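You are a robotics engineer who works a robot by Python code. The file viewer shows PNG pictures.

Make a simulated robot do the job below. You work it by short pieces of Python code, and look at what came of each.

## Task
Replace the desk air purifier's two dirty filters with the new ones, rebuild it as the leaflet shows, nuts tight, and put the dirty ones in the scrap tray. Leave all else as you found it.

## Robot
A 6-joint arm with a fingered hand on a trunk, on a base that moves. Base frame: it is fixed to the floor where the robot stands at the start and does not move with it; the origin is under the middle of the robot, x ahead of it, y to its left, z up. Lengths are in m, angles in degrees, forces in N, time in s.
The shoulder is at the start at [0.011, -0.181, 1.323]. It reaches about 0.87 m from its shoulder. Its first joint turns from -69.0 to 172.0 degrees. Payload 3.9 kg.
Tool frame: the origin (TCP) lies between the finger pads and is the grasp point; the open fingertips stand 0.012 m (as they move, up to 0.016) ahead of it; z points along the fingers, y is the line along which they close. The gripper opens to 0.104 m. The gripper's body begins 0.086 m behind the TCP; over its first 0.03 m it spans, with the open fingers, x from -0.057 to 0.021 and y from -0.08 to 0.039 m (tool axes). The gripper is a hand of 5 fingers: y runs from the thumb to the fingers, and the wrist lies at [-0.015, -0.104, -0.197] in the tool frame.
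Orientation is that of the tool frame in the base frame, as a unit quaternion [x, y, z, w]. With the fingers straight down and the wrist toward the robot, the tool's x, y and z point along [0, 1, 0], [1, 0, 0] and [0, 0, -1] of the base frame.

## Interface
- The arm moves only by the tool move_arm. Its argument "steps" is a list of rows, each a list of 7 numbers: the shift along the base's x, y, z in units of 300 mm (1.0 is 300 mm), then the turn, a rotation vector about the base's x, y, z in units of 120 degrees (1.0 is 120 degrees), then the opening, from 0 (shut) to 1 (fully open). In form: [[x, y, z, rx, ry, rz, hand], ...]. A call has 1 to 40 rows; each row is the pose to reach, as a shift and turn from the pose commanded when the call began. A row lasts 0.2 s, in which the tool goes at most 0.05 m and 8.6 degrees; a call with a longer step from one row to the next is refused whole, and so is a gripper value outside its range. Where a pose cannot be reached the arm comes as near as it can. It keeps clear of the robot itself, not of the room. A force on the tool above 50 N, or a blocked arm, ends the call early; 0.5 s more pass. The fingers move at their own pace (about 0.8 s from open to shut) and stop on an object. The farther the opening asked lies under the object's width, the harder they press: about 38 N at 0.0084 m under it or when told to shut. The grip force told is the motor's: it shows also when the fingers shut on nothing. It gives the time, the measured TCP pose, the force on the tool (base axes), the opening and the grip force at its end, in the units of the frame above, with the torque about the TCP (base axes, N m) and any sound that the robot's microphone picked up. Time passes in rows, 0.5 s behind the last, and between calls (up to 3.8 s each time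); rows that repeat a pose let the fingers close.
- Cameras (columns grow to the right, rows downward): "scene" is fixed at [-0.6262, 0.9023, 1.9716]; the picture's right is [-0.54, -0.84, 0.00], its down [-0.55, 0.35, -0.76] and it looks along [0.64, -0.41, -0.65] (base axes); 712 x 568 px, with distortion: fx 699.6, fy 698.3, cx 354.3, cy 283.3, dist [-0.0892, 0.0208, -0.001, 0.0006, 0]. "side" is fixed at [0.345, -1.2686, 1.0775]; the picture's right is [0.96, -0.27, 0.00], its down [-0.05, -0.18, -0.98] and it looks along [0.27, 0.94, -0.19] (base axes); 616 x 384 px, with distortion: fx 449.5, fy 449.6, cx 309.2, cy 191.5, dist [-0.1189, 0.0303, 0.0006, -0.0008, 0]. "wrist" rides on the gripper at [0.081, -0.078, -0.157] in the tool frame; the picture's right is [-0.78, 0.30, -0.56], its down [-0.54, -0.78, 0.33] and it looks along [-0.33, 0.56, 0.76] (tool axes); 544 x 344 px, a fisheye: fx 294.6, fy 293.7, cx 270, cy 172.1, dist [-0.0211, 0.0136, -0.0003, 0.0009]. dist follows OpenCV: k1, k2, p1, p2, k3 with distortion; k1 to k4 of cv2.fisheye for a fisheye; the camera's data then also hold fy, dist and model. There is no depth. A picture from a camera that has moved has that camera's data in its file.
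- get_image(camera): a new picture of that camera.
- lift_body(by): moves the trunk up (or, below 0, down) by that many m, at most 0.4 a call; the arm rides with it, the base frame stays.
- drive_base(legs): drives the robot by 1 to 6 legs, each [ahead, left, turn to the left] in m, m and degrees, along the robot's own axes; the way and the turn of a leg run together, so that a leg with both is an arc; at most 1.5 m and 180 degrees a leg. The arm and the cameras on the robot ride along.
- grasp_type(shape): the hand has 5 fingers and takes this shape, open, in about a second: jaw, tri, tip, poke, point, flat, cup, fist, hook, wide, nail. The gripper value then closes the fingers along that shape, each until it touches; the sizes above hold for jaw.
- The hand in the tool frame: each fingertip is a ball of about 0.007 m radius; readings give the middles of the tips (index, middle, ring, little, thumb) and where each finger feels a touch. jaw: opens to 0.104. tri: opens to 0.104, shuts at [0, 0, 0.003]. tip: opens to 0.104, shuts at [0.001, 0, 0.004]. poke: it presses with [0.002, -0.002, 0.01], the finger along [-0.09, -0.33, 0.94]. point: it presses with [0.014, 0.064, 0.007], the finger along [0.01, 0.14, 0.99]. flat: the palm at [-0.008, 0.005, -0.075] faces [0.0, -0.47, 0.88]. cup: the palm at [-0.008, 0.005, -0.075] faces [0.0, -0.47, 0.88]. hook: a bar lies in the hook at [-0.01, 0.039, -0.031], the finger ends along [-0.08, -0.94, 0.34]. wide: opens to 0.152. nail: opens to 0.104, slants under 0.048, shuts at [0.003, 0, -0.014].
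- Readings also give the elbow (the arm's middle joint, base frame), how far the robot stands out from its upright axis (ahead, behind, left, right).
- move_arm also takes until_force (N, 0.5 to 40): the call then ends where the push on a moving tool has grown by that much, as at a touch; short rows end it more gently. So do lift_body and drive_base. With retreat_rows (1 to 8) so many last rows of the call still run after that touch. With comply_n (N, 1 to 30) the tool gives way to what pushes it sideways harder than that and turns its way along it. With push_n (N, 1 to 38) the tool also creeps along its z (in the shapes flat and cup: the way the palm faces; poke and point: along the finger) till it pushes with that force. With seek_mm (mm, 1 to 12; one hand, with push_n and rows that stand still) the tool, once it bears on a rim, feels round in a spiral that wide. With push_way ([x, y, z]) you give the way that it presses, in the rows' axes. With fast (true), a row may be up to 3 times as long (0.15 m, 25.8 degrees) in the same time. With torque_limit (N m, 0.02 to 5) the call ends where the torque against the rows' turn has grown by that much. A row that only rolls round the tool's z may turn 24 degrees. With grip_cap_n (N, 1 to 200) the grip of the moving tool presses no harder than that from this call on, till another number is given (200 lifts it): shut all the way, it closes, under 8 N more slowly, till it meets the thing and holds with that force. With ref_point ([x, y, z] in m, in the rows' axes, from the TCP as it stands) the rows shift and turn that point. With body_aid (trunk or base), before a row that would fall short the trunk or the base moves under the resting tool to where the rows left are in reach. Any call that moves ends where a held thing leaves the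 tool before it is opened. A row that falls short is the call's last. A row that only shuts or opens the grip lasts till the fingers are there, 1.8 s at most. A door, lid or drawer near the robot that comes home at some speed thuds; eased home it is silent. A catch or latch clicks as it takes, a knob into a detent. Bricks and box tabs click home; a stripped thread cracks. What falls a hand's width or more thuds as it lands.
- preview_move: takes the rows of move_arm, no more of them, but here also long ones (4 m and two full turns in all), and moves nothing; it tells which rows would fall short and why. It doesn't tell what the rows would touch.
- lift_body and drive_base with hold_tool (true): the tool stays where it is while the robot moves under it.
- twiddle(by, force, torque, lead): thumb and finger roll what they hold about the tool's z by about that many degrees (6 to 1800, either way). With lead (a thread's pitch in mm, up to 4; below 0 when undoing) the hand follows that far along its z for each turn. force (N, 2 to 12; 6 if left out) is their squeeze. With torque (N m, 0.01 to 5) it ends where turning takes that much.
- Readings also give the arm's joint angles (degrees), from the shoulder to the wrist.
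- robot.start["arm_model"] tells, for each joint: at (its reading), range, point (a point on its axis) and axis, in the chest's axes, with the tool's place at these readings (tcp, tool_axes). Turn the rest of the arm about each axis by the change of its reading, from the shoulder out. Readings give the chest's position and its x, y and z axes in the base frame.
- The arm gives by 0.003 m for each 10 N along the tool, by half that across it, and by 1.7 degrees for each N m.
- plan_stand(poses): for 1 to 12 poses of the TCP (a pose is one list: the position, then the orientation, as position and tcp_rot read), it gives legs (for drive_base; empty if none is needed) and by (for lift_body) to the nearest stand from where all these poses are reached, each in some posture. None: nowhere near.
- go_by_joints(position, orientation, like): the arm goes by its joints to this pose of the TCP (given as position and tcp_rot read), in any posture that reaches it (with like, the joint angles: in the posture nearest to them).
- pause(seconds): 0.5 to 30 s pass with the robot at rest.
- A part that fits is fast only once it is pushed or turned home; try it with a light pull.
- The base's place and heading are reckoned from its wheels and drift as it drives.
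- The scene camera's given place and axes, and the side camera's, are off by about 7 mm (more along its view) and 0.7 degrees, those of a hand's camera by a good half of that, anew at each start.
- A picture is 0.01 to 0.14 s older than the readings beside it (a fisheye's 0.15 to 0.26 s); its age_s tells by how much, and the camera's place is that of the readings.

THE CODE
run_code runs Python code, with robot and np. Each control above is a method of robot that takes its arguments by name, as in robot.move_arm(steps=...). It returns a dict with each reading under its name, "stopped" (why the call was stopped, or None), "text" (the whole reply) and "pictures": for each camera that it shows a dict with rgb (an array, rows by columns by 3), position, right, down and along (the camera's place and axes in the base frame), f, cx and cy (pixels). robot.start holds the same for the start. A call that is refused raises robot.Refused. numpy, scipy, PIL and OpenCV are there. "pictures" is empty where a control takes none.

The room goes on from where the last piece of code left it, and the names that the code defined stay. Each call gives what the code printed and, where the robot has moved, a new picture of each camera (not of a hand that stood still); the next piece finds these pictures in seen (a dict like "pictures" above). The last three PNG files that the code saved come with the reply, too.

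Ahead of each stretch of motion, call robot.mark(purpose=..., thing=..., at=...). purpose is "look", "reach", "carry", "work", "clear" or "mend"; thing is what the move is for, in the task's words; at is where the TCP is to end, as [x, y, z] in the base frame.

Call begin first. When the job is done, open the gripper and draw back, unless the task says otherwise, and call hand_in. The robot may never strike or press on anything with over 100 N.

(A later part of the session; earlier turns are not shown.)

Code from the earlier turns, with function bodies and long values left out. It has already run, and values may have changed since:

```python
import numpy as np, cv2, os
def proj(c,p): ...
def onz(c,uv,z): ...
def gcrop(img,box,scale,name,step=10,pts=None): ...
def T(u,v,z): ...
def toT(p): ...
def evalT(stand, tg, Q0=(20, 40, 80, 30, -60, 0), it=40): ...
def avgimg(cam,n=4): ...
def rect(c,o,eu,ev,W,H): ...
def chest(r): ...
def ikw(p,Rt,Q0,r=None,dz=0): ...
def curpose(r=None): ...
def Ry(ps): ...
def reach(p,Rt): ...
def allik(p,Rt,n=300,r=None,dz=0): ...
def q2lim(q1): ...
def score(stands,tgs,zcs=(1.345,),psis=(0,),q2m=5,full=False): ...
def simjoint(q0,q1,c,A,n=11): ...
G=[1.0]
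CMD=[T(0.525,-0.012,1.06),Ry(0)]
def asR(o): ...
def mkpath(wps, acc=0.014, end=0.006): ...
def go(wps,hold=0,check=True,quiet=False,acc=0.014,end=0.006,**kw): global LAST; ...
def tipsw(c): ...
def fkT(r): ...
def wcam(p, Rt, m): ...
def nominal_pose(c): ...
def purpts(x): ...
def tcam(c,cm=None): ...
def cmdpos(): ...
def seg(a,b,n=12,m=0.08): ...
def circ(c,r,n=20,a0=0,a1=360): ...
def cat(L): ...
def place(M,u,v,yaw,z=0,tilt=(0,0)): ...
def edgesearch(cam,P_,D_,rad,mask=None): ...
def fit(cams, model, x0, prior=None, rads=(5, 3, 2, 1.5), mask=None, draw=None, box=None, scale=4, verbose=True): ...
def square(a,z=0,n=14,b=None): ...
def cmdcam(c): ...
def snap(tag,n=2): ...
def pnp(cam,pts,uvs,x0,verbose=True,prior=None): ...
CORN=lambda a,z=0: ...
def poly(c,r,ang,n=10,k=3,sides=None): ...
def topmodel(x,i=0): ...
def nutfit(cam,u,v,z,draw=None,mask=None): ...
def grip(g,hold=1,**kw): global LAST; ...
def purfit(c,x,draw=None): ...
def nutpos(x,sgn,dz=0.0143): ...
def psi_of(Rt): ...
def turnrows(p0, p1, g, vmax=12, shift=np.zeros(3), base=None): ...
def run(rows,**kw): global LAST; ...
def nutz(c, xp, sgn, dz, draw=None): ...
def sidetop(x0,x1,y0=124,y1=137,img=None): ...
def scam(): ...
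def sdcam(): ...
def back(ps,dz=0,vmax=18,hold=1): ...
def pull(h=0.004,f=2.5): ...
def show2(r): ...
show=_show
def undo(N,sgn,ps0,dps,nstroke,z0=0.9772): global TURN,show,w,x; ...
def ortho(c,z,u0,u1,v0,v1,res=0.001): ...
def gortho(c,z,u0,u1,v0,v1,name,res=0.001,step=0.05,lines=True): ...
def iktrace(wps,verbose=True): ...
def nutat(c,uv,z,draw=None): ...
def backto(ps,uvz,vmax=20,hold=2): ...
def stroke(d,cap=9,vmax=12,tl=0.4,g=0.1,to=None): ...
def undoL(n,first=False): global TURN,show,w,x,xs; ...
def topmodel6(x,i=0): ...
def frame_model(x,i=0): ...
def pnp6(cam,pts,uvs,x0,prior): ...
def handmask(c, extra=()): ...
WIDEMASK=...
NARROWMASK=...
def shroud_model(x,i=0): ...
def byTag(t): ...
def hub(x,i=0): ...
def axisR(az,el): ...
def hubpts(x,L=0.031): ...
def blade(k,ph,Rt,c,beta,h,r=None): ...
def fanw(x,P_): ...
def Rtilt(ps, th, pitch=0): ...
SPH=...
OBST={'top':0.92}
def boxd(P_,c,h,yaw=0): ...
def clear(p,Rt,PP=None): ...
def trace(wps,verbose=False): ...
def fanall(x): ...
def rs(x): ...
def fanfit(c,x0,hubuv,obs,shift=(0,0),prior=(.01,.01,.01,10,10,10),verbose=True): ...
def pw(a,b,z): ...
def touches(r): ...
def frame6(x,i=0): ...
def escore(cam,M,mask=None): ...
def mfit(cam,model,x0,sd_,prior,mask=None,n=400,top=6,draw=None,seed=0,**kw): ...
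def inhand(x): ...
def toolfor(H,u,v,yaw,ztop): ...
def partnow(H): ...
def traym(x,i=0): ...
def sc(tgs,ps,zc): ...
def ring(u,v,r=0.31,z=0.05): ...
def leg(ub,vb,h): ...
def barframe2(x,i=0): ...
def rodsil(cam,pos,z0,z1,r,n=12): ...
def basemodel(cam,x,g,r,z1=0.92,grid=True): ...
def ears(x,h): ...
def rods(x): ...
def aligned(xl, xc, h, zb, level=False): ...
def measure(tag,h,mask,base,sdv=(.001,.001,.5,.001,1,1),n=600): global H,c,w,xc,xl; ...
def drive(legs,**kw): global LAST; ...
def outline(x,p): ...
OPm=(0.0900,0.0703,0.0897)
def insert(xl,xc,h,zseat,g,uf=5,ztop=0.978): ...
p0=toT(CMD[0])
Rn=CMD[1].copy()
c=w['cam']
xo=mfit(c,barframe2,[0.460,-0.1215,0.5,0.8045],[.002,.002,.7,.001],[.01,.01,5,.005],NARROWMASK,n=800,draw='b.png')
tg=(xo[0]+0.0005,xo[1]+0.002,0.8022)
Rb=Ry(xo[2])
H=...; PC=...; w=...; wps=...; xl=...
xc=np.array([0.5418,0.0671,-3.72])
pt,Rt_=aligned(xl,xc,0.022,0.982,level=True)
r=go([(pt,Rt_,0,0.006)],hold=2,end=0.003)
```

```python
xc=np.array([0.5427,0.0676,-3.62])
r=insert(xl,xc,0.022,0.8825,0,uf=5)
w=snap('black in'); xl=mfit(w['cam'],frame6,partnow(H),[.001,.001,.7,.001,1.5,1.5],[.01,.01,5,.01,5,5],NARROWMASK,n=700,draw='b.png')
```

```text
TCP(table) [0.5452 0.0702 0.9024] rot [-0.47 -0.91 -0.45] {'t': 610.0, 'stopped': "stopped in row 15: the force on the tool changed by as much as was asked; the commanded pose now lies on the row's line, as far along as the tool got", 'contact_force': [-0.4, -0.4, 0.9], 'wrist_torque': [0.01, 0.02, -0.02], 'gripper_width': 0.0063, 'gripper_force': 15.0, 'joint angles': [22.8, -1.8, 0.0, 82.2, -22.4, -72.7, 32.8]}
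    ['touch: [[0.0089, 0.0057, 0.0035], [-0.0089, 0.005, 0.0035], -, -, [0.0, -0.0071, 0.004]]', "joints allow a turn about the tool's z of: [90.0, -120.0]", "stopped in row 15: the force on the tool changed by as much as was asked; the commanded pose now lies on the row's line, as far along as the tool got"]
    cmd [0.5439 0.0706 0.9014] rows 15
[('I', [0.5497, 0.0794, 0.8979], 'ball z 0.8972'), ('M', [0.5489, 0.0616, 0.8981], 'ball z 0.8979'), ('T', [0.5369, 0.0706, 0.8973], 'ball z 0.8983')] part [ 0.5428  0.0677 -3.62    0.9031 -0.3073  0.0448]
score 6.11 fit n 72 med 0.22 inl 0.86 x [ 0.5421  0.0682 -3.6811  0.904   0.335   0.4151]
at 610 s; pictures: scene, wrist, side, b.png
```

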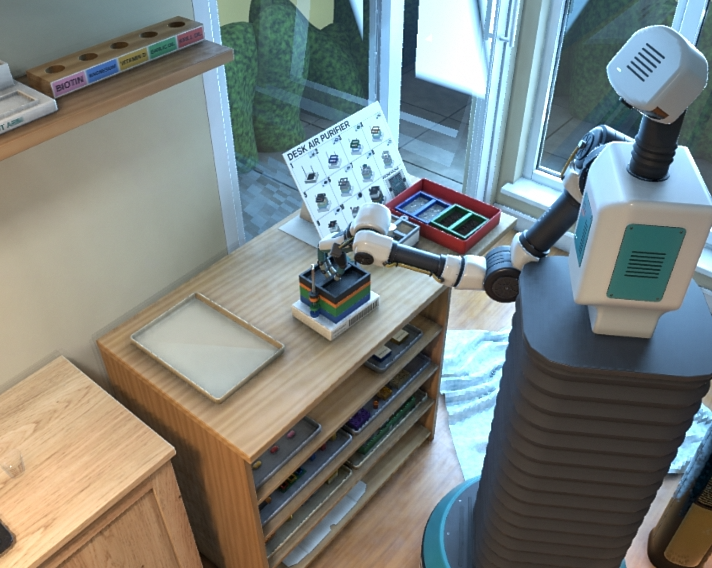

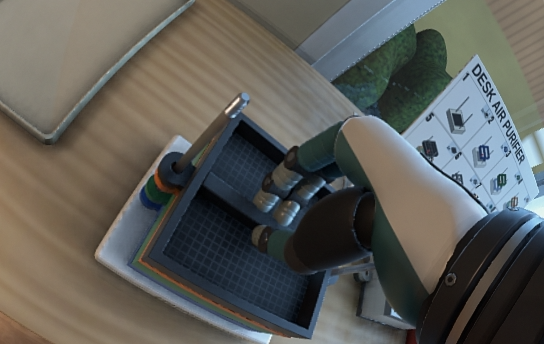

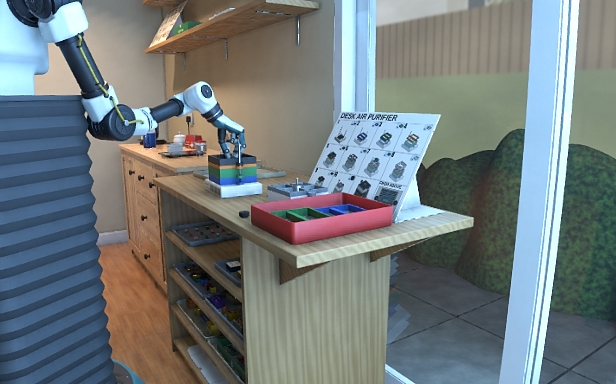

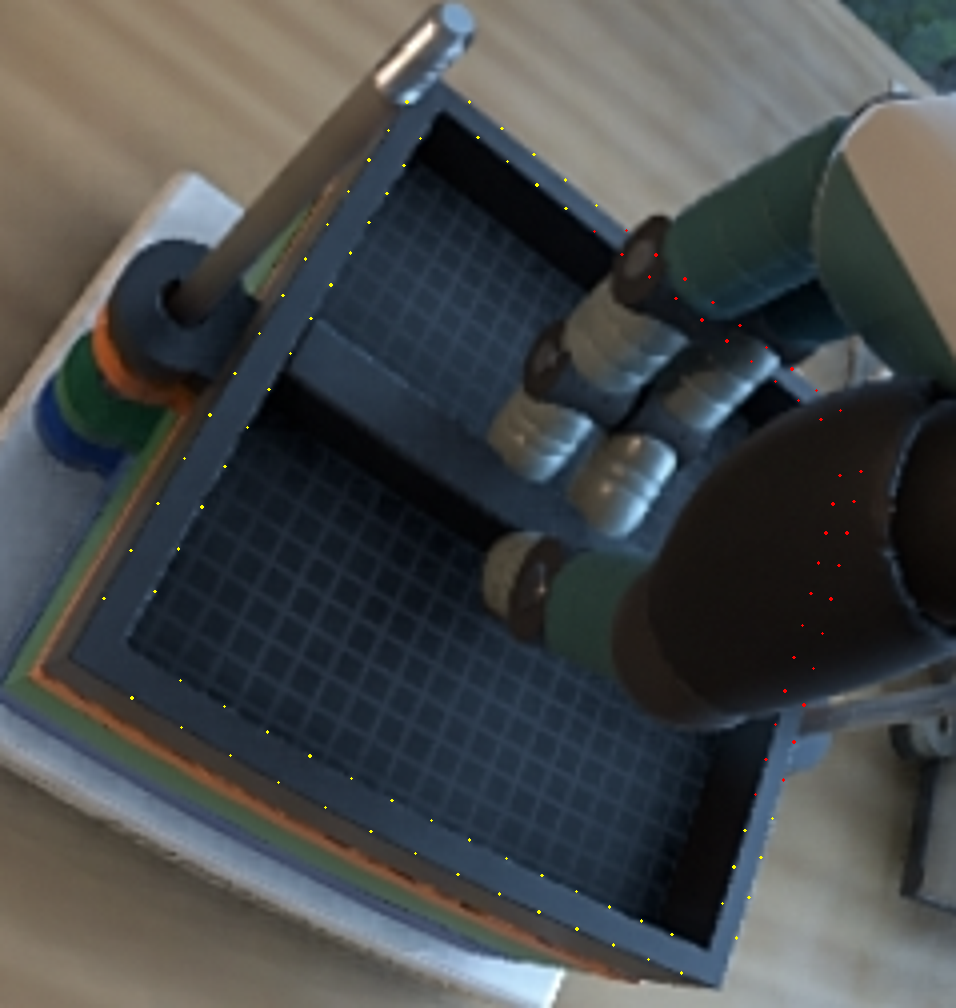

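```python
p0=toT(CMD[0]); Rn=CMD[1].copy()
robot.mark(purpose='clear',thing='black block',at=list(T(p0[0],p0[1],0.99)))
r=grip(0.3,1)
OBST['top']=0.905
RWg=Rtilt(1.5,-2,-1.3)
wps=[((p0[0],p0[1],1.003),Rn,0.3,0.04,0.025),((0.575,-0.07,1.005),0,0.5,0.045,0.04),((0.61,-0.215,0.945),RWg,0.9,0.045,0.04),((0.6145,-0.235,0.895),RWg,1.0,0.03)]
tr=trace(wps)
robot.mark(purpose='reach',thing='grey motor plate',at=list(T(0.6145,-0.235,0.834)))
r=go(wps,end=0.005)
if r and r['stopped'] is None:
    r=robot.grasp_type(shape='wide'); LAST=r; G[0]=1.0; show(r)
    w=snap('above grey 2'); c=w['cam']
    xo=mfit(c,barframe2,[0.6114,-0.239,1.5,0.8433],[.002,.002,.7,.001],[.01,.01,5,.005],WIDEMASK,n=800,draw='b.png')
```

```text
TCP(table) [0.5445 0.0717 0.9005] rot [-0.47 -0.91 -0.35] {'t': 611.6, 'stopped': None, 'contact_force': [0.6, 0.2, 0.3], 'wrist_torque': [-0.02, 0.0, 0.01], 'gripper_width': 0.0312, 'gripper_force': 0.1, 'joint angles': [22.7, -1.9, 0.0, 82.2, -22.5, -72.6, 32.8]}
    ['mean force: [0.0, -0.42, 0.31]', "joints allow a turn about the tool's z of: [90.0, -120.0]"]
   tips [[0.009, 0.0229, 0.0043], [-0.0084, 0.0217, 0.004], [-0.0246, -0.0069, -0.0544], [-0.0375, -0.0078, -0.0614], [0.0006, -0.0237, 0.0032]]
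ik: rows 13 err 0.0000 s 0.079 dq 9 q2 -2..49 {'rodL': 0.046, 'rodR': 0.018, 'pur': 0.039, 'table': 0.138, 'R3': 0.09, 'tray': 0.105, 'leaf': 0.137}
TCP(table) [ 0.6146 -0.2359  0.8951] rot [ 1.93 -1.28  1.46] {'t': 615.0, 'stopped': None, 'contact_force': [0.2, 0.4, 0.2], 'wrist_torque': [0.0, -0.01, 0.02], 'gripper_width': 0.1029, 'gripper_force': 0.0, 'joint angles': [4.9, 46.3, 0.0, 82.2, 29.0, -54.2, 31.0]}
    ["joints allow a turn about the tool's z of: [100.0, -70.0]"]
    cmd [ 0.6145 -0.235   0.895 ] rows 13
TCP(table) [ 0.6149 -0.2357  0.8952] rot [ 1.87 -1.19  1.46] {'t': 616.0, 'stopped': None, 'contact_force': [-0.4, 0.1, 0.0], 'wrist_torque': [0.02, -0.02, 0.01], 'gripper_width': 0.1501, 'gripper_force': 0.0, 'joint angles': [5.0, 46.3, 0.0, 82.1, 29.1, -54.2, 30.9]}
score 7.55 fit n 72 med 0.12 inl 1.0 x [ 0.6077 -0.2386  0.8796  0.8431]
at 616 s; pictures: scene, wrist, side, b.png
```

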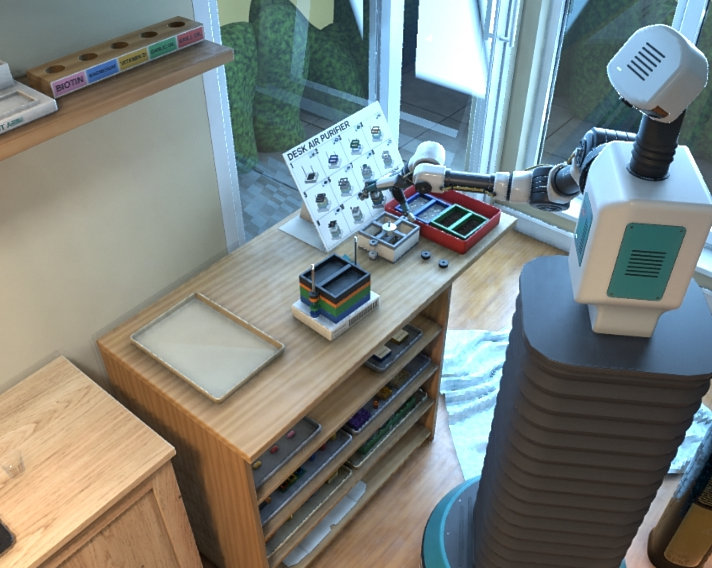

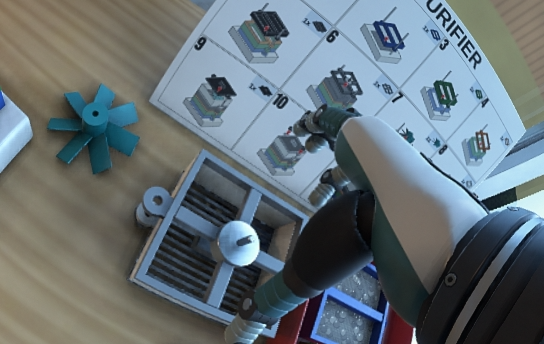

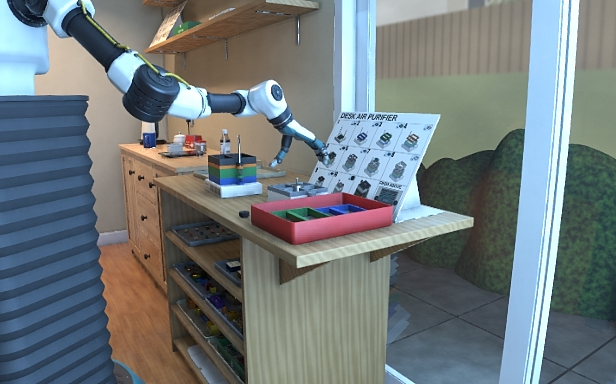

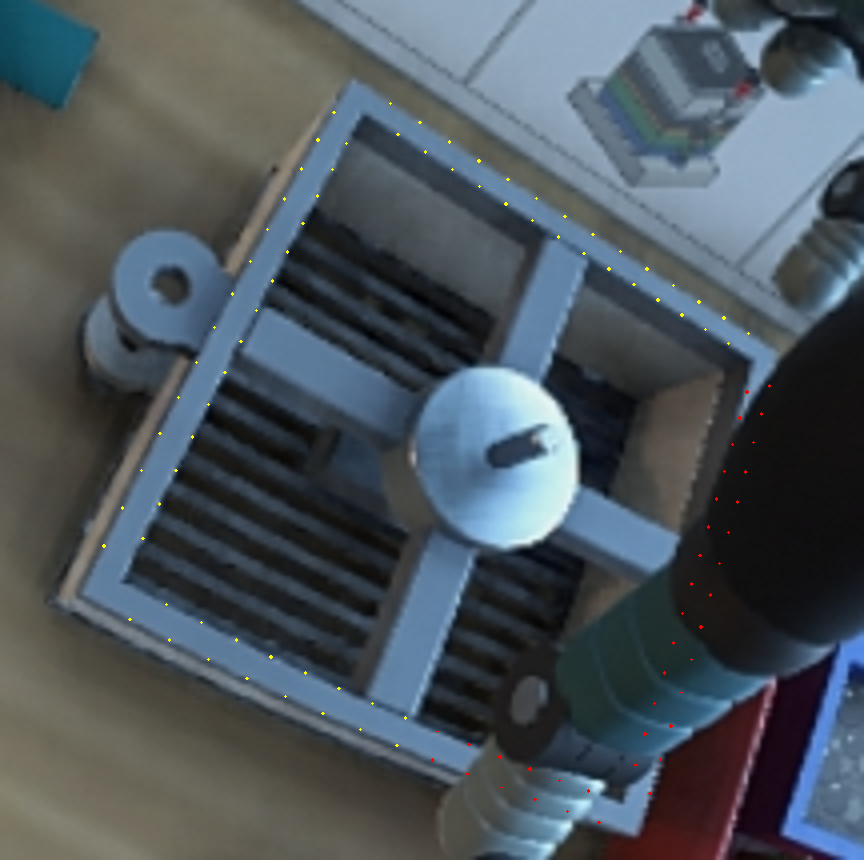

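```python
RWg=Rtilt(xo[2],-2,-1.3)
tg=(xo[0]+0.003,xo[1]+0.004,xo[3]-0.009)
r=go([((tg[0],tg[1],0.86),RWg,0.99,0.025,0.01),(tg,RWg,0.96,0.012)],end=0.004)
if r and r['stopped'] is None:
    r=grip(0.6,2,grip_cap_n=13); print(touches(r))
    w=snap('grey gripped 2')
    xl=mfit(w['cam'],frame6,[*xo,0,0],[.001,.001,.5,.001,.5,.5],[.01,.01,5,.01,5,5],WIDEMASK,n=500,draw='b.png')
    H=inhand(xl); print('rel',xl[[0,1,3]]-toT(CMD[0]))
```

```text
TCP(table) [ 0.6117 -0.2345  0.8344] rot [ 1.93 -1.28  0.95] {'t': 617.5, 'stopped': None, 'contact_force': [-0.7, 0.0, 0.0], 'wrist_torque': [0.05, -0.03, 0.02], 'gripper_width': 0.1455, 'gripper_force': 0.1, 'joint angles': [7.3, 39.6, 0.0, 72.3, 24.9, -47.2, 26.7]}
    ["joints allow a turn about the tool's z of: [90.0, -60.0]"]
    cmd [ 0.6107 -0.2346  0.8341] rows 5
TCP(table) [ 0.6107 -0.2355  0.8357] rot [ 1.96 -1.12  1.04] {'t': 619.0, 'stopped': None, 'contact_force': [-0.9, -0.7, 2.7], 'wrist_torque': [-0.02, 0.17, 0.0], 'gripper_width': 0.1162, 'gripper_force': 13.0, 'joint angles': [7.4, 39.8, 0.0, 72.4, 25.3, -47.6, 26.4]}
    ['mean force: [-0.3, -0.19, 1.8]', 'touch: [[0.0056, 0.0597, -0.0019], [-0.011, 0.0598, 0.0012], [-0.0281, 0.0603, -0.0031], -, [0.0013, -0.0634, -0.0046]]', "joints allow a turn about the tool's z of: [90.0, -60.0]"]
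   tips [[0.005, 0.0644, -0.0011], [-0.011, 0.0651, 0.0009], [-0.0282, 0.065, -0.0022], [-0.043, 0.0558, -0.0192], [0.0007, -0.0685, -0.0036]]
[('I', [0.6702, -0.2282, 0.8376], 'ball z 0.8369'), ('M', [0.6707, -0.2447, 0.8339], 'ball z 0.8343'), ('R', [0.6713, -0.2619, 0.8376], 'ball z 0.8368'), ('T', [0.5472, -0.2344, 0.8373], 'ball z 0.8362')]
score 7.3 fit n 65 med 0.1 inl 0.97 x [ 0.6081 -0.2387  0.2961  0.8404 -0.0299  0.0432]
rel [-0.0026 -0.004   0.0063]
at 619 s; pictures: scene, wrist, side, b.png
```

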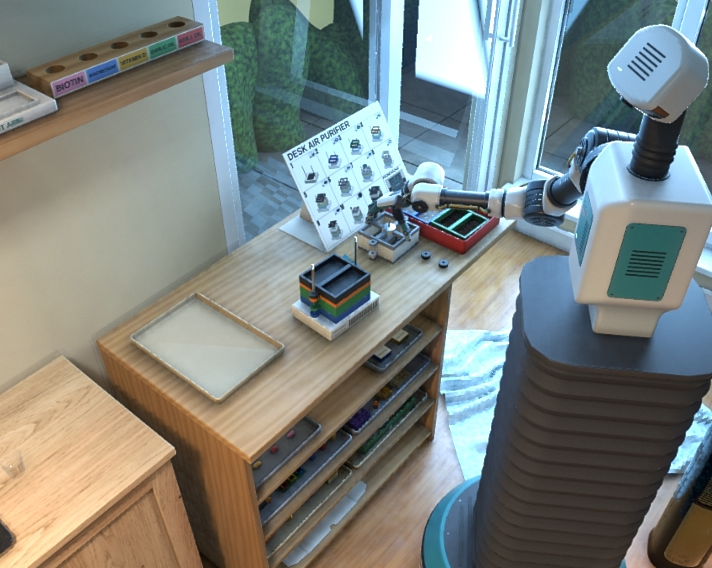

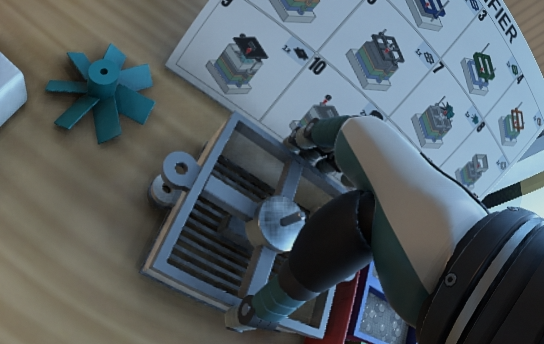

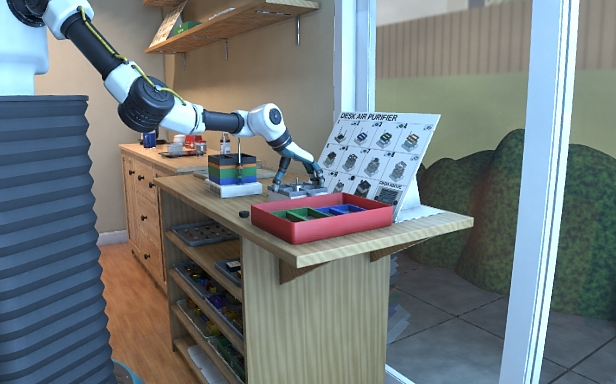

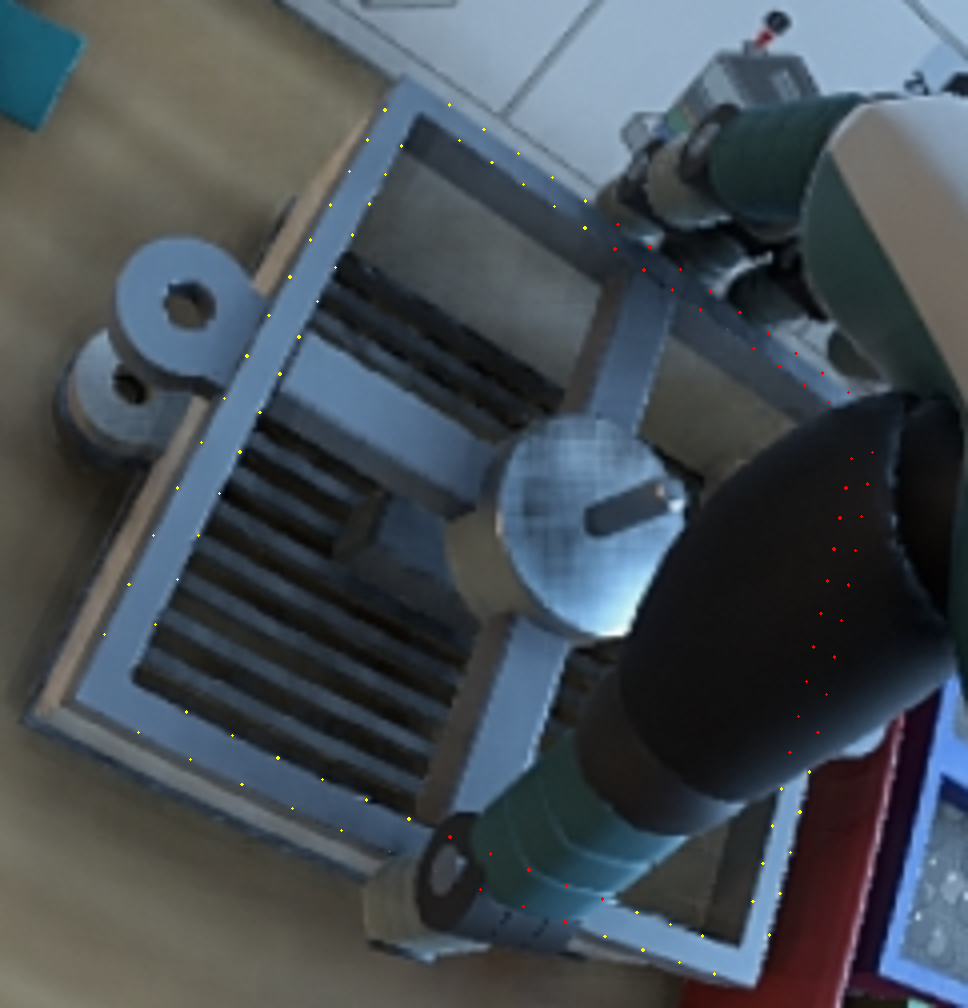

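```python
robot.mark(purpose='carry',thing='grey motor plate',at=list(T(PC[0]+0.004,PC[1]+0.004,0.909)))
xc=np.array([0.5425,0.0675,-3.7])
pt,Rt_=aligned(xl,xc,0.0125,0.988,level=False); pt=(pt[0]+0.002,pt[1],pt[2])
wps=[((tg[0],tg[1],0.855),RWg,0.6,0.01,0.005),((0.603,-0.20,0.965),RWg,0.6,0.04,0.04),((0.582,-0.11,1.008),Rtilt(-1,-2,-1.3),0.6,0.04,0.03),((pt[0]+0.002,pt[1]-0.008,1.006),Rt_,0.6,0.035,0.006),(pt,Rt_,0.6,0.006)]
tr=trace(wps)
r=go(wps,hold=2,end=0.003)
print(touches(r))
def outline2(x): return place(cat([seg((-0.066,OPm[0],0),(0.045,OPm[0],0),20),seg((-OPm[1],0.088,0),(-OPm[1],-0.085,0),30)]),x[0],x[1],x[2],0.817)
measure('grey hover',0.0125,WIDEMASK,lambda x,i:outline2(x),sdv=(.002,.0015,1,.0015,1.5,1),n=1500)
```

```text
ik: rows 16 err 0.0000 s 0.077 dq 7 q2 -1..48 {'rodL': 0.087, 'rodR': 0.053, 'pur': 0.116, 'table': 0.087, 'R3': 0.039, 'tray': 0.063, 'leaf': 0.115}
TCP(table) [0.5468 0.0725 0.9927] rot [ 2.03 -1.22 -3.06] {'t': 622.8, 'stopped': None, 'contact_force': [0.2, 0.4, -1.5], 'wrist_torque': [0.04, -0.02, -0.01], 'gripper_width': 0.1175, 'gripper_force': 13.0, 'joint angles': [28.4, -2.0, 0.0, 92.0, -21.4, -86.6, 30.6]}
    ['mean force: [0.09, -0.1, -2.11]', 'touch: [[0.0055, 0.0599, -0.0012], [-0.011, 0.0599, 0.0011], [-0.0267, 0.0606, -0.0031], -, [-0.0001, -0.0642, -0.0039]]', "joints allow a turn about the tool's z of: [80.0, -150.0]"]
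    cmd [0.5474 0.0714 0.9942] rows 18
[('I', [0.6075, 0.0735, 0.9969], 'ball z 0.9969'), ('M', [0.6066, 0.0571, 0.9941], 'ball z 0.9944'), ('R', [0.6064, 0.0413, 0.9977], 'ball z 0.9964'), ('T', [0.4832, 0.0747, 0.9966], 'ball z 0.9966')]
score 6.33 fit n 67 med 0.17 inl 0.88 x [ 0.5442  0.0674 -3.4843  1.0004 -0.7082  0.5187]
fit n 50 med 0.09 inl 0.98 x [ 0.5427  0.0673 -3.674 ]
ear-rod mm [[1.1, -0.0], [1.6, -0.1]] [0.987  0.9888]
at 623 s; pictures: scene, wrist, side, b.png, a.png
```

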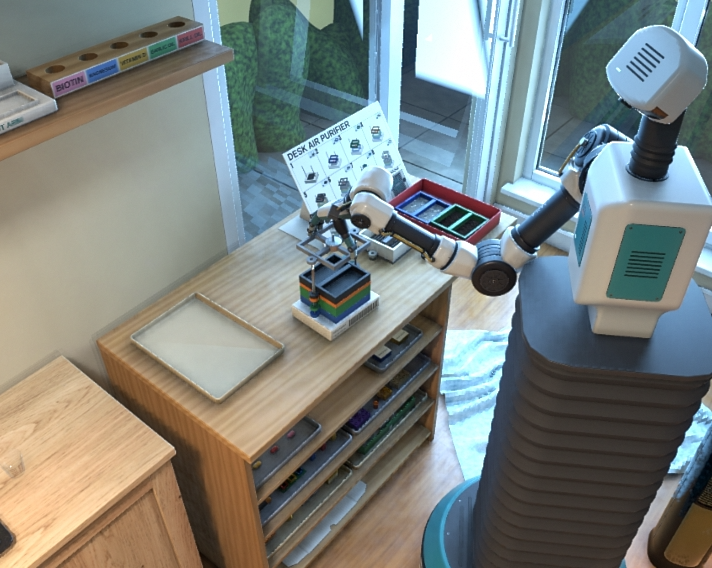

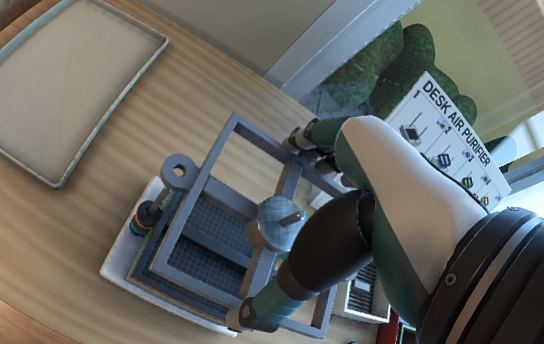

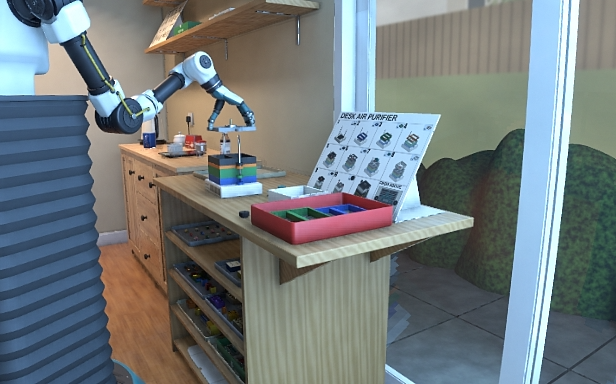

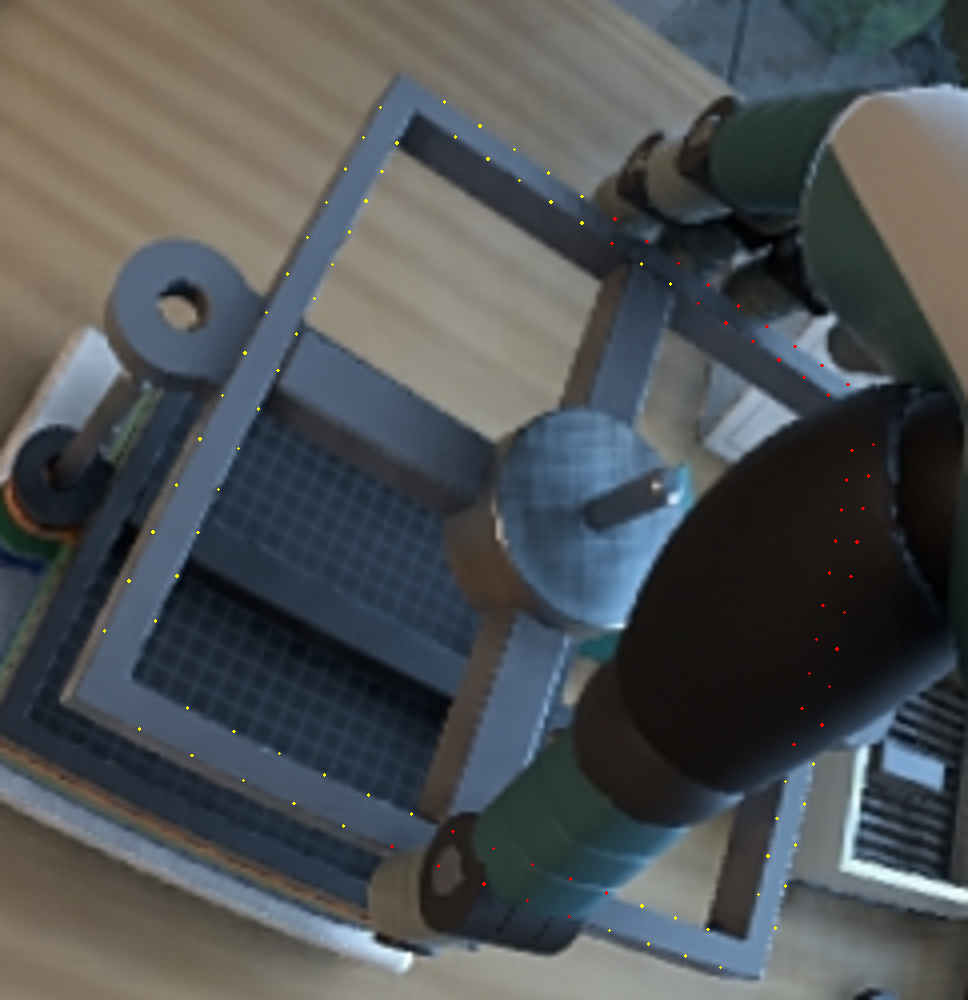

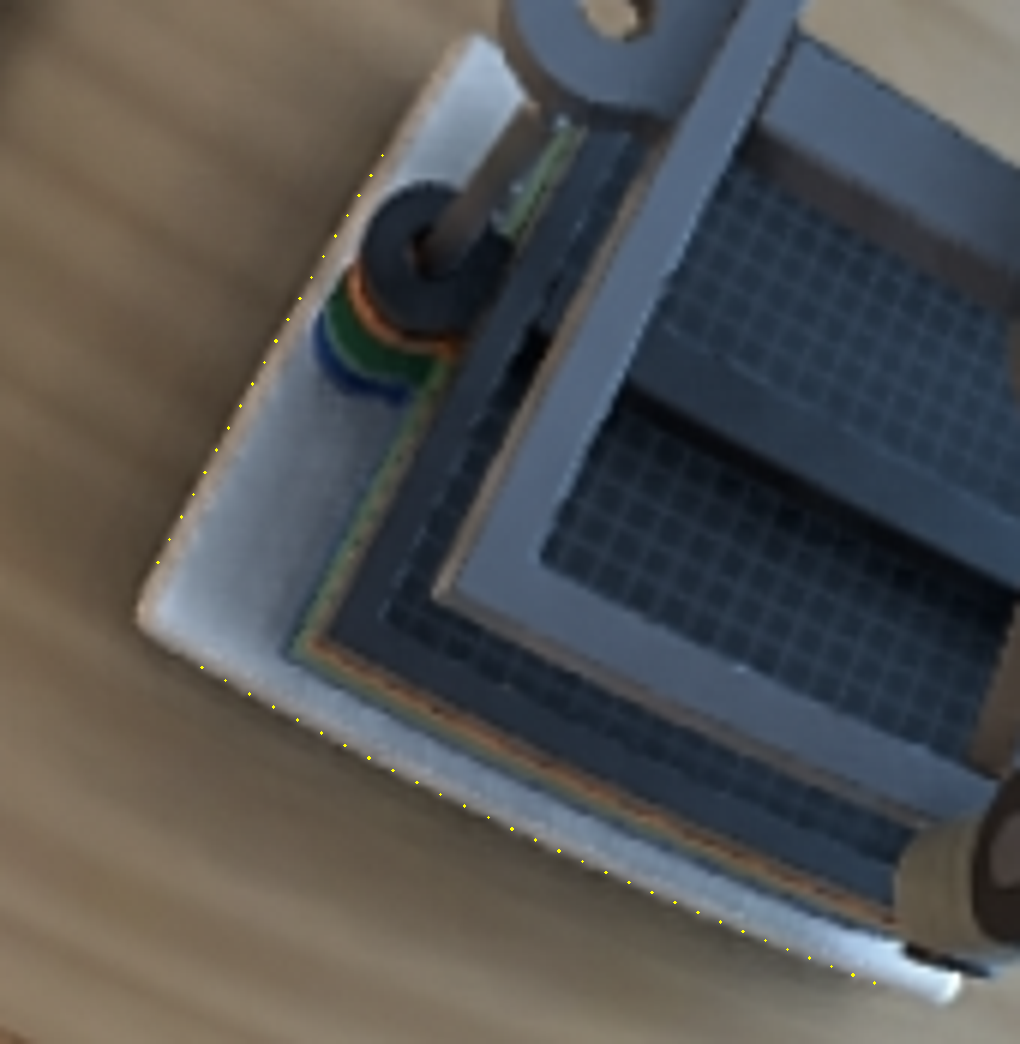

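```python
xc=np.array([0.5426,0.0674,-3.68])
r=insert(xl,xc,0.0125,0.904,0.6,uf=5)
w=snap('grey in'); xl=mfit(w['cam'],frame6,partnow(H),[.001,.001,.7,.001,1.5,1.5],[.01,.01,5,.01,5,5],WIDEMASK,n=700,draw='b.png')
```

```text
TCP(table) [0.5464 0.0723 0.9119] rot [ 2.12 -1.15 -3.38] {'t': 628.1, 'stopped': "stopped in row 17: the force on the tool changed by as much as was asked; the commanded pose now lies on the row's line, as far along as the tool got", 'contact_force': [-0.8, -0.6, 1.0], 'wrist_torque': [-0.02, 0.11, 0.02], 'gripper_width': 0.1155, 'gripper_force': 12.5, 'joint angles': [23.0, -1.7, 0.0, 83.6, -22.0, -74.0, 36.0]}
    ['touch: [[0.0056, 0.0589, -0.0015], [-0.0107, 0.0588, 0.0015], [-0.0274, 0.0586, -0.0017], -, [-0.0007, -0.0653, -0.0036]]', "joints allow a turn about the tool's z of: [90.0, -130.0]", "stopped in row 17: the force on the tool changed by as much as was asked; the commanded pose now lies on the row's line, as far along as the tool got"]
    cmd [0.546  0.0714 0.9111] rows 17
[('I', [0.6051, 0.0735, 0.9141], 'ball z 0.9138'), ('M', [0.6041, 0.0574, 0.9105], 'ball z 0.9106'), ('R', [0.6028, 0.0406, 0.9131], 'ball z 0.9122'), ('T', [0.4807, 0.0744, 0.9132], 'ball z 0.9128')] part [ 0.5428  0.0674 -3.68    0.9173 -0.7082  0.5187]
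score 6.68 fit n 66 med 0.16 inl 0.92 x [ 0.5422  0.0672 -4.0715  0.9166  0.0875  0.2602]
at 628 s; pictures: scene, wrist, side, b.png
```

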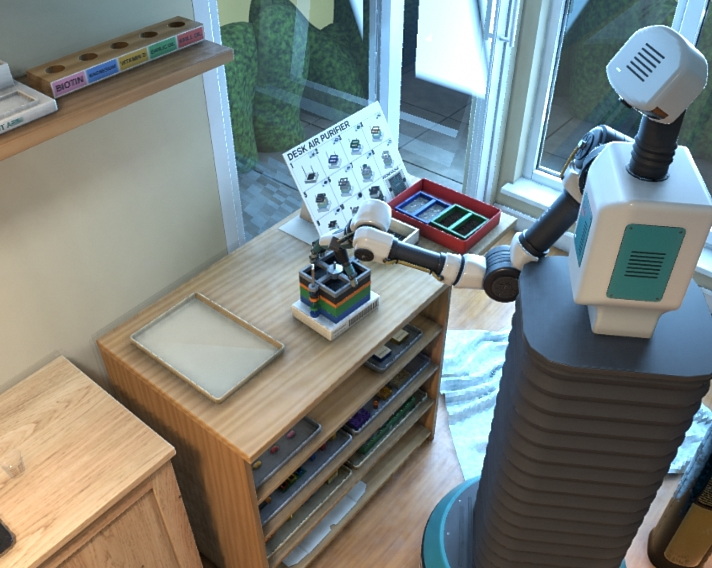

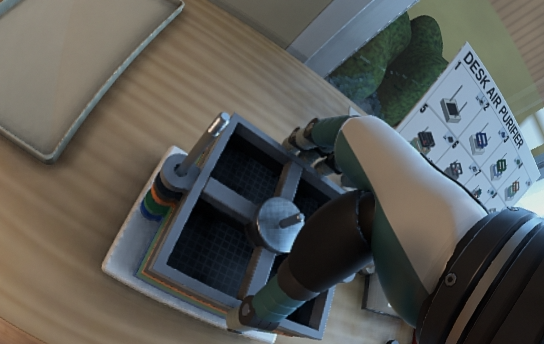

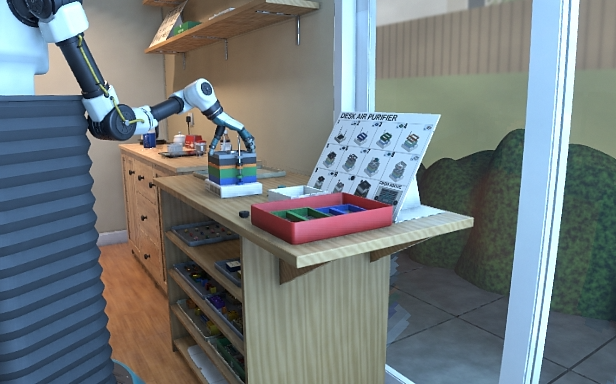

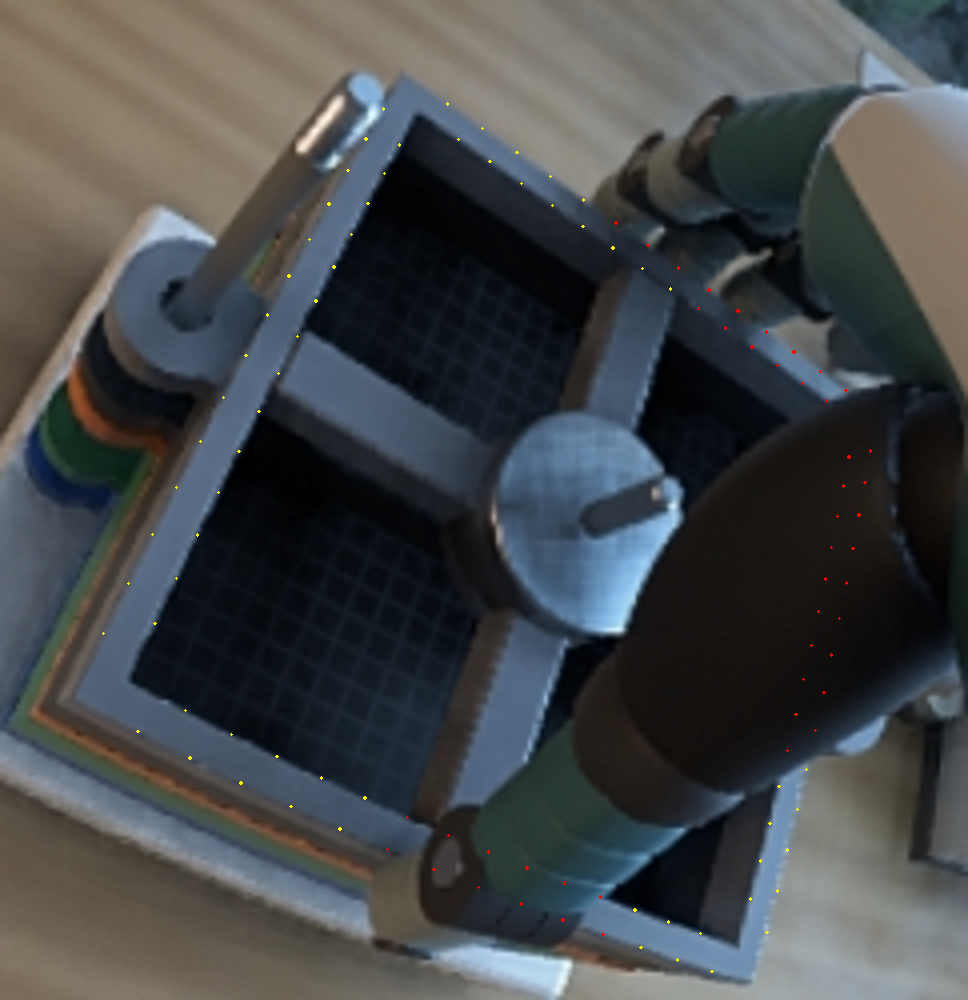

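```python
c=w['cam']; GX=xl.copy()
gcrop(w['rgb'],(235,185,320,265),10,'a.png',5)
def bossm(x,i=0):
    a=place(circ((0,0,0),x[1],24,30,200),GX[0],GX[1],0,x[0]); b=rodsil(c,GX[:2],x[0]+0.003,x[0]+0.016,x[2],8); return cat([a,b])
xbs=fit(c,bossm,[0.925,0.0165,0.0022],prior=[.01,.005,.001],rads=(3,2,1.2),draw='b.png',scale=10)
for z in (0.94,0.945,0.95): print(z,proj(c,T(GX[0],GX[1],z)))
cg=byTag('grey gripped 2')['cam']; print(toT(onz(cg,np.array([(102.5,69.5)]),0.8145)))
cg=byTag('above grey 2')['cam']; print(toT(onz(cg,np.array([(95.5,113)]),0.8145)))
```

```text
fit n 30 med 0.25 inl 0.73 x [0.9281 0.0176 0.0029]
0.94 [[298.9667 217.2084]]
0.945 [[304.1398 215.1052]]
0.95 [[309.5316 212.8979]]
[[ 0.6517 -0.0726  0.8145]]
[[ 0.6523 -0.0724  0.8145]]
at 628 s; pictures: a.png, b.png
```

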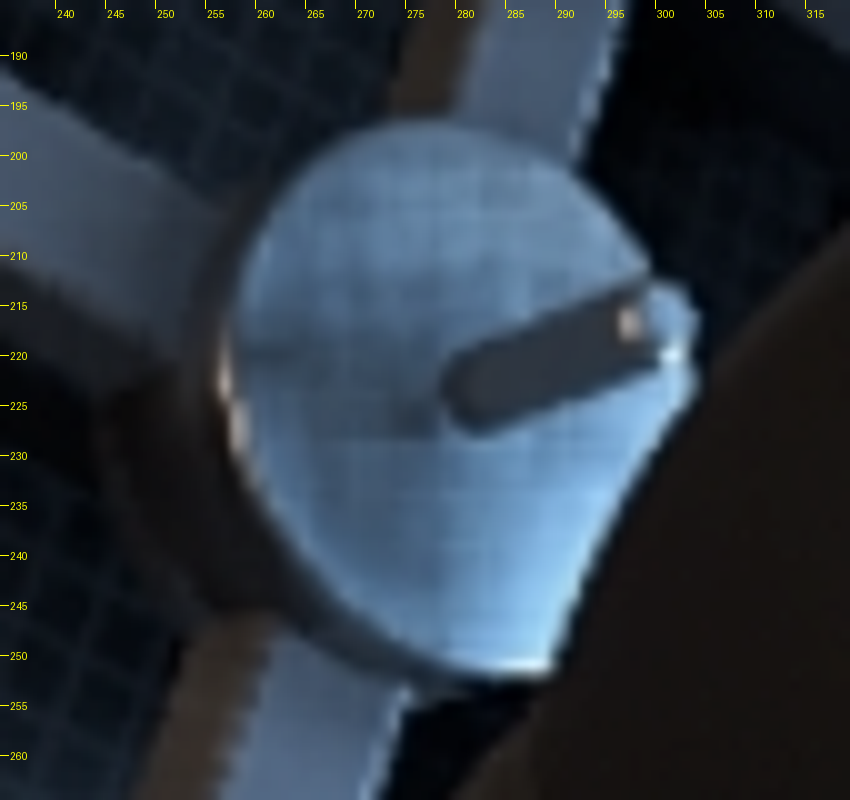

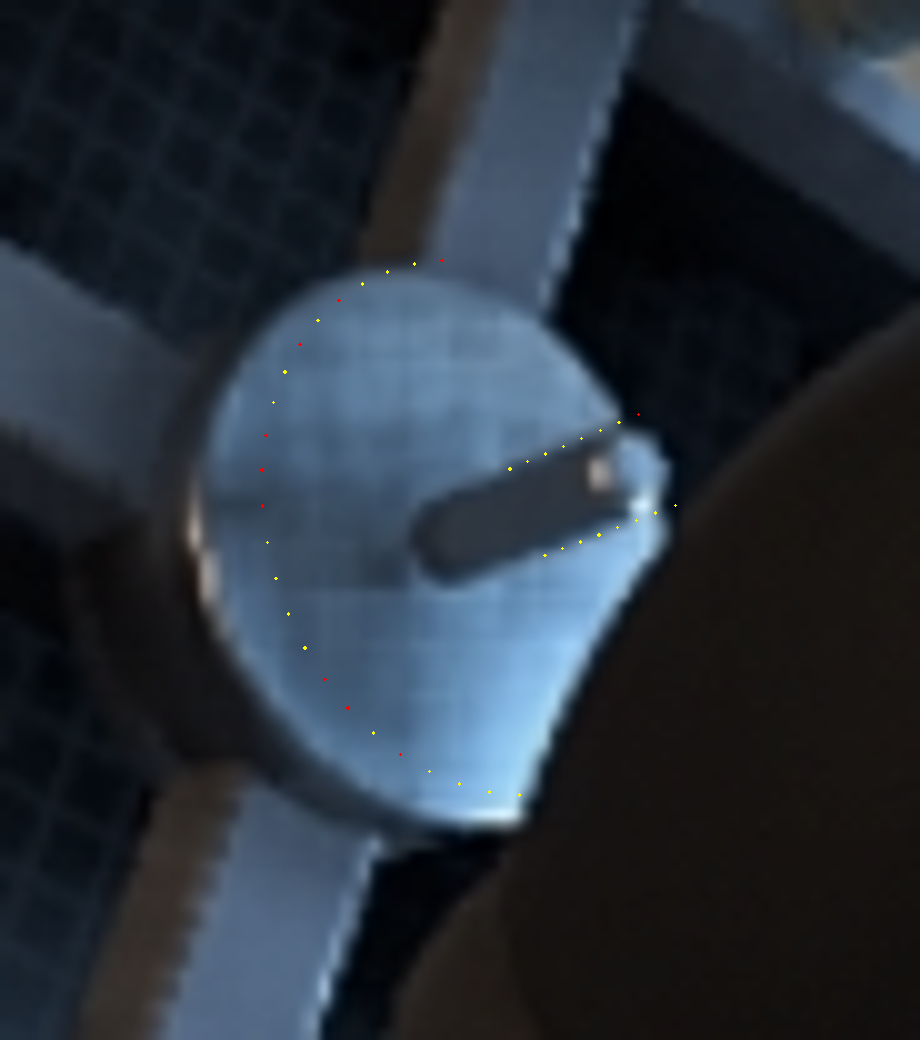

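```python
p0=toT(CMD[0]); Rn=CMD[1].copy()
robot.mark(purpose='clear',thing='grey motor plate',at=list(T(p0[0],p0[1],0.99)))
r=grip(0.99,1)
OBST['top']=0.918
wps=[((p0[0],p0[1],1.0),Rn,0.99,0.04,0.03),((0.615,-0.06,1.0),15,0.8,0.045,0.04),((0.652,-0.0725,0.92),45,0.6,0.045,0.03),((0.652,-0.0725,0.858),45,0.6,0.03)]
tr=trace(wps,True)
tr=trace(wps[:-1]+[((0.652,-0.0725,0.81),45,0.6,0.03)])
```

```text
TCP(table) [0.5463 0.0727 0.911 ] rot [ 2.03 -1.22 -3.38] {'t': 629.5, 'stopped': None, 'contact_force': [0.7, 1.0, -0.6], 'wrist_torque': [-0.02, 0.01, 0.0], 'gripper_width': 0.1505, 'gripper_force': 0.0, 'joint angles': [22.9, -1.9, 0.0, 83.6, -22.3, -73.8, 36.1]}
    ['mean force: [0.37, 0.13, 0.31]', "joints allow a turn about the tool's z of: [90.0, -130.0]"]
   tips [[0.0047, 0.082, -0.0144], [-0.0106, 0.0823, -0.0128], [-0.0275, 0.0837, -0.0171], [-0.0451, 0.0761, -0.0354], [-0.0001, -0.0826, -0.014]]
[0.546 0.071 0.925] [ 23.  -1.  85. -21. -76.  35.] 0.122 rodR 0.016
[0.546 0.071 0.951] [ 25.  -1.  88. -21. -80.  34.] 0.124 rodR 0.021
[0.548 0.068 0.987] [ 27.  -0.  92. -20. -85.  31.] 0.124 rodR 0.046
[0.565 0.035 1.   ] [ 28.   7.  94. -10. -87.  27.] 0.121 rodR 0.061
[ 0.585 -0.002  1.   ] [ 27.  15.  94.   1. -86.  23.] 0.115 rodR 0.063
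[ 0.605 -0.039  0.999] [ 27.  24.  92.  12. -83.  18.] 0.109 rodR 0.075
[ 0.621 -0.061  0.987] [ 27.  29.  87.  22. -78.  10.] 0.106 rodR 0.086
[ 0.63  -0.065  0.967] [ 27.  30.  82.  28. -73.   0.] 0.103 rodR 0.086
[ 0.639 -0.068  0.948] [ 29.  31.  75.  35. -70. -11.] 0.095 rodR 0.091
[ 0.648 -0.071  0.927] [ 33.  31.  67.  40. -68. -23.] 0.081 rodR 0.088
[ 0.652 -0.072  0.894] [ 35.  30.  58.  43. -64. -32.] 0.068 rodR 0.065
[ 0.652 -0.072  0.87 ] [ 36.  28.  52.  43. -60. -35.] 0.06 rodR 0.048
[ 0.652 -0.072  0.858] [ 37.  28.  49.  43. -59. -37.] 0.055 rodR 0.042
ik: rows 13 err 0.0000 s 0.055 dq 13 q2 -1..31 {'rodL': 0.052, 'rodR': 0.016, 'pur': 0.034, 'table': 0.102, 'R3': 0.098, 'tray': 0.223, 'leaf': 0.067}
ik: rows 14 err 0.0000 s 0.012 dq 13 q2 -1..31 {'rodL': 0.052, 'rodR': 0.016, 'pur': 0.035, 'table': 0.054, 'R3': 0.068, 'tray': 0.196, 'leaf': 0.043}
at 630 s; pictures: scene, wrist, side
```

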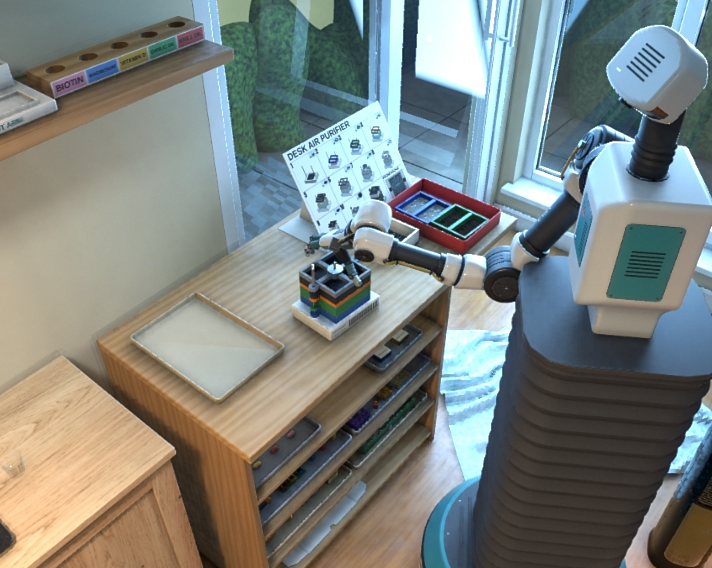

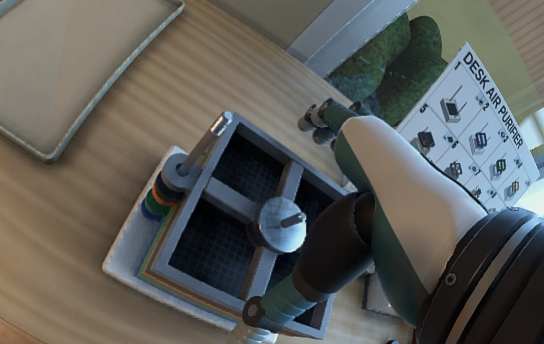

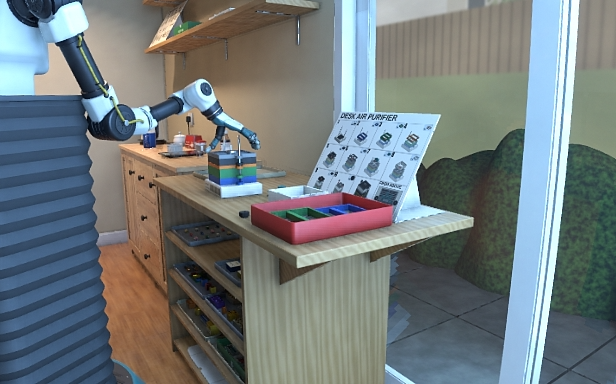

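```python
for ps in (15,20,25,30,35,40,45):
    Q,e,s_,PP=ikw(T(0.652,-0.0725,0.8105),Ry(ps),np.array([37,28,49,43,-59,-37.])); d=clear(T(0.652,-0.0725,0.8105),Ry(ps),PP[0])
    print(ps,Q[0].round(),e.round(4),s_.round(3),{k:round(float(v),3) for k,v in d.items() if v<0.08})
print(SPH)
```

```text
15 [ 33.  21.  47.  16. -44.   4.] [0.] [0.066] {'rodR': -0.014, 'pur': 0.023, 'table': 0.055, 'R3': 0.056, 'leaf': 0.055}
20 [ 33.  22.  46.  21. -45.  -5.] [0.] [0.062] {'rodR': -0.012, 'pur': 0.027, 'table': 0.055, 'R3': 0.059, 'leaf': 0.052}
25 [ 34.  23.  45.  27. -45. -13.] [0.] [0.057] {'rodR': -0.005, 'pur': 0.032, 'table': 0.055, 'R3': 0.062, 'leaf': 0.05}
30 [ 36.  24.  43.  32. -46. -21.] [0.] [0.05] {'rodR': 0.003, 'pur': 0.038, 'table': 0.055, 'R3': 0.065, 'leaf': 0.048}
35 [ 38.  24.  40.  37. -47. -30.] [0.] [0.042] {'rodR': 0.013, 'pur': 0.045, 'table': 0.055, 'R3': 0.068, 'leaf': 0.046}
40 [ 41.  25.  35.  42. -48. -39.] [0.] [0.032] {'rodR': 0.022, 'pur': 0.052, 'table': 0.055, 'R3': 0.07, 'leaf': 0.045}
45 [ 46.  26.  26.  47. -49. -51.] [0.] [0.014] {'rodR': 0.032, 'pur': 0.06, 'table': 0.055, 'R3': 0.068, 'leaf': 0.043}
[[ 0.081 -0.078 -0.157  0.03 ]
 [ 0.045 -0.085 -0.16   0.025]
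 [-0.015 -0.104 -0.197  0.055]
 [-0.015 -0.06  -0.14   0.045]
 [-0.017 -0.01  -0.095  0.043]
 [-0.04   0.02  -0.05   0.022]
 [ 0.     0.03  -0.055  0.015]
 [ 0.    -0.04  -0.06   0.018]]
at 630 s; pictures: none, as the robot has not moved
```

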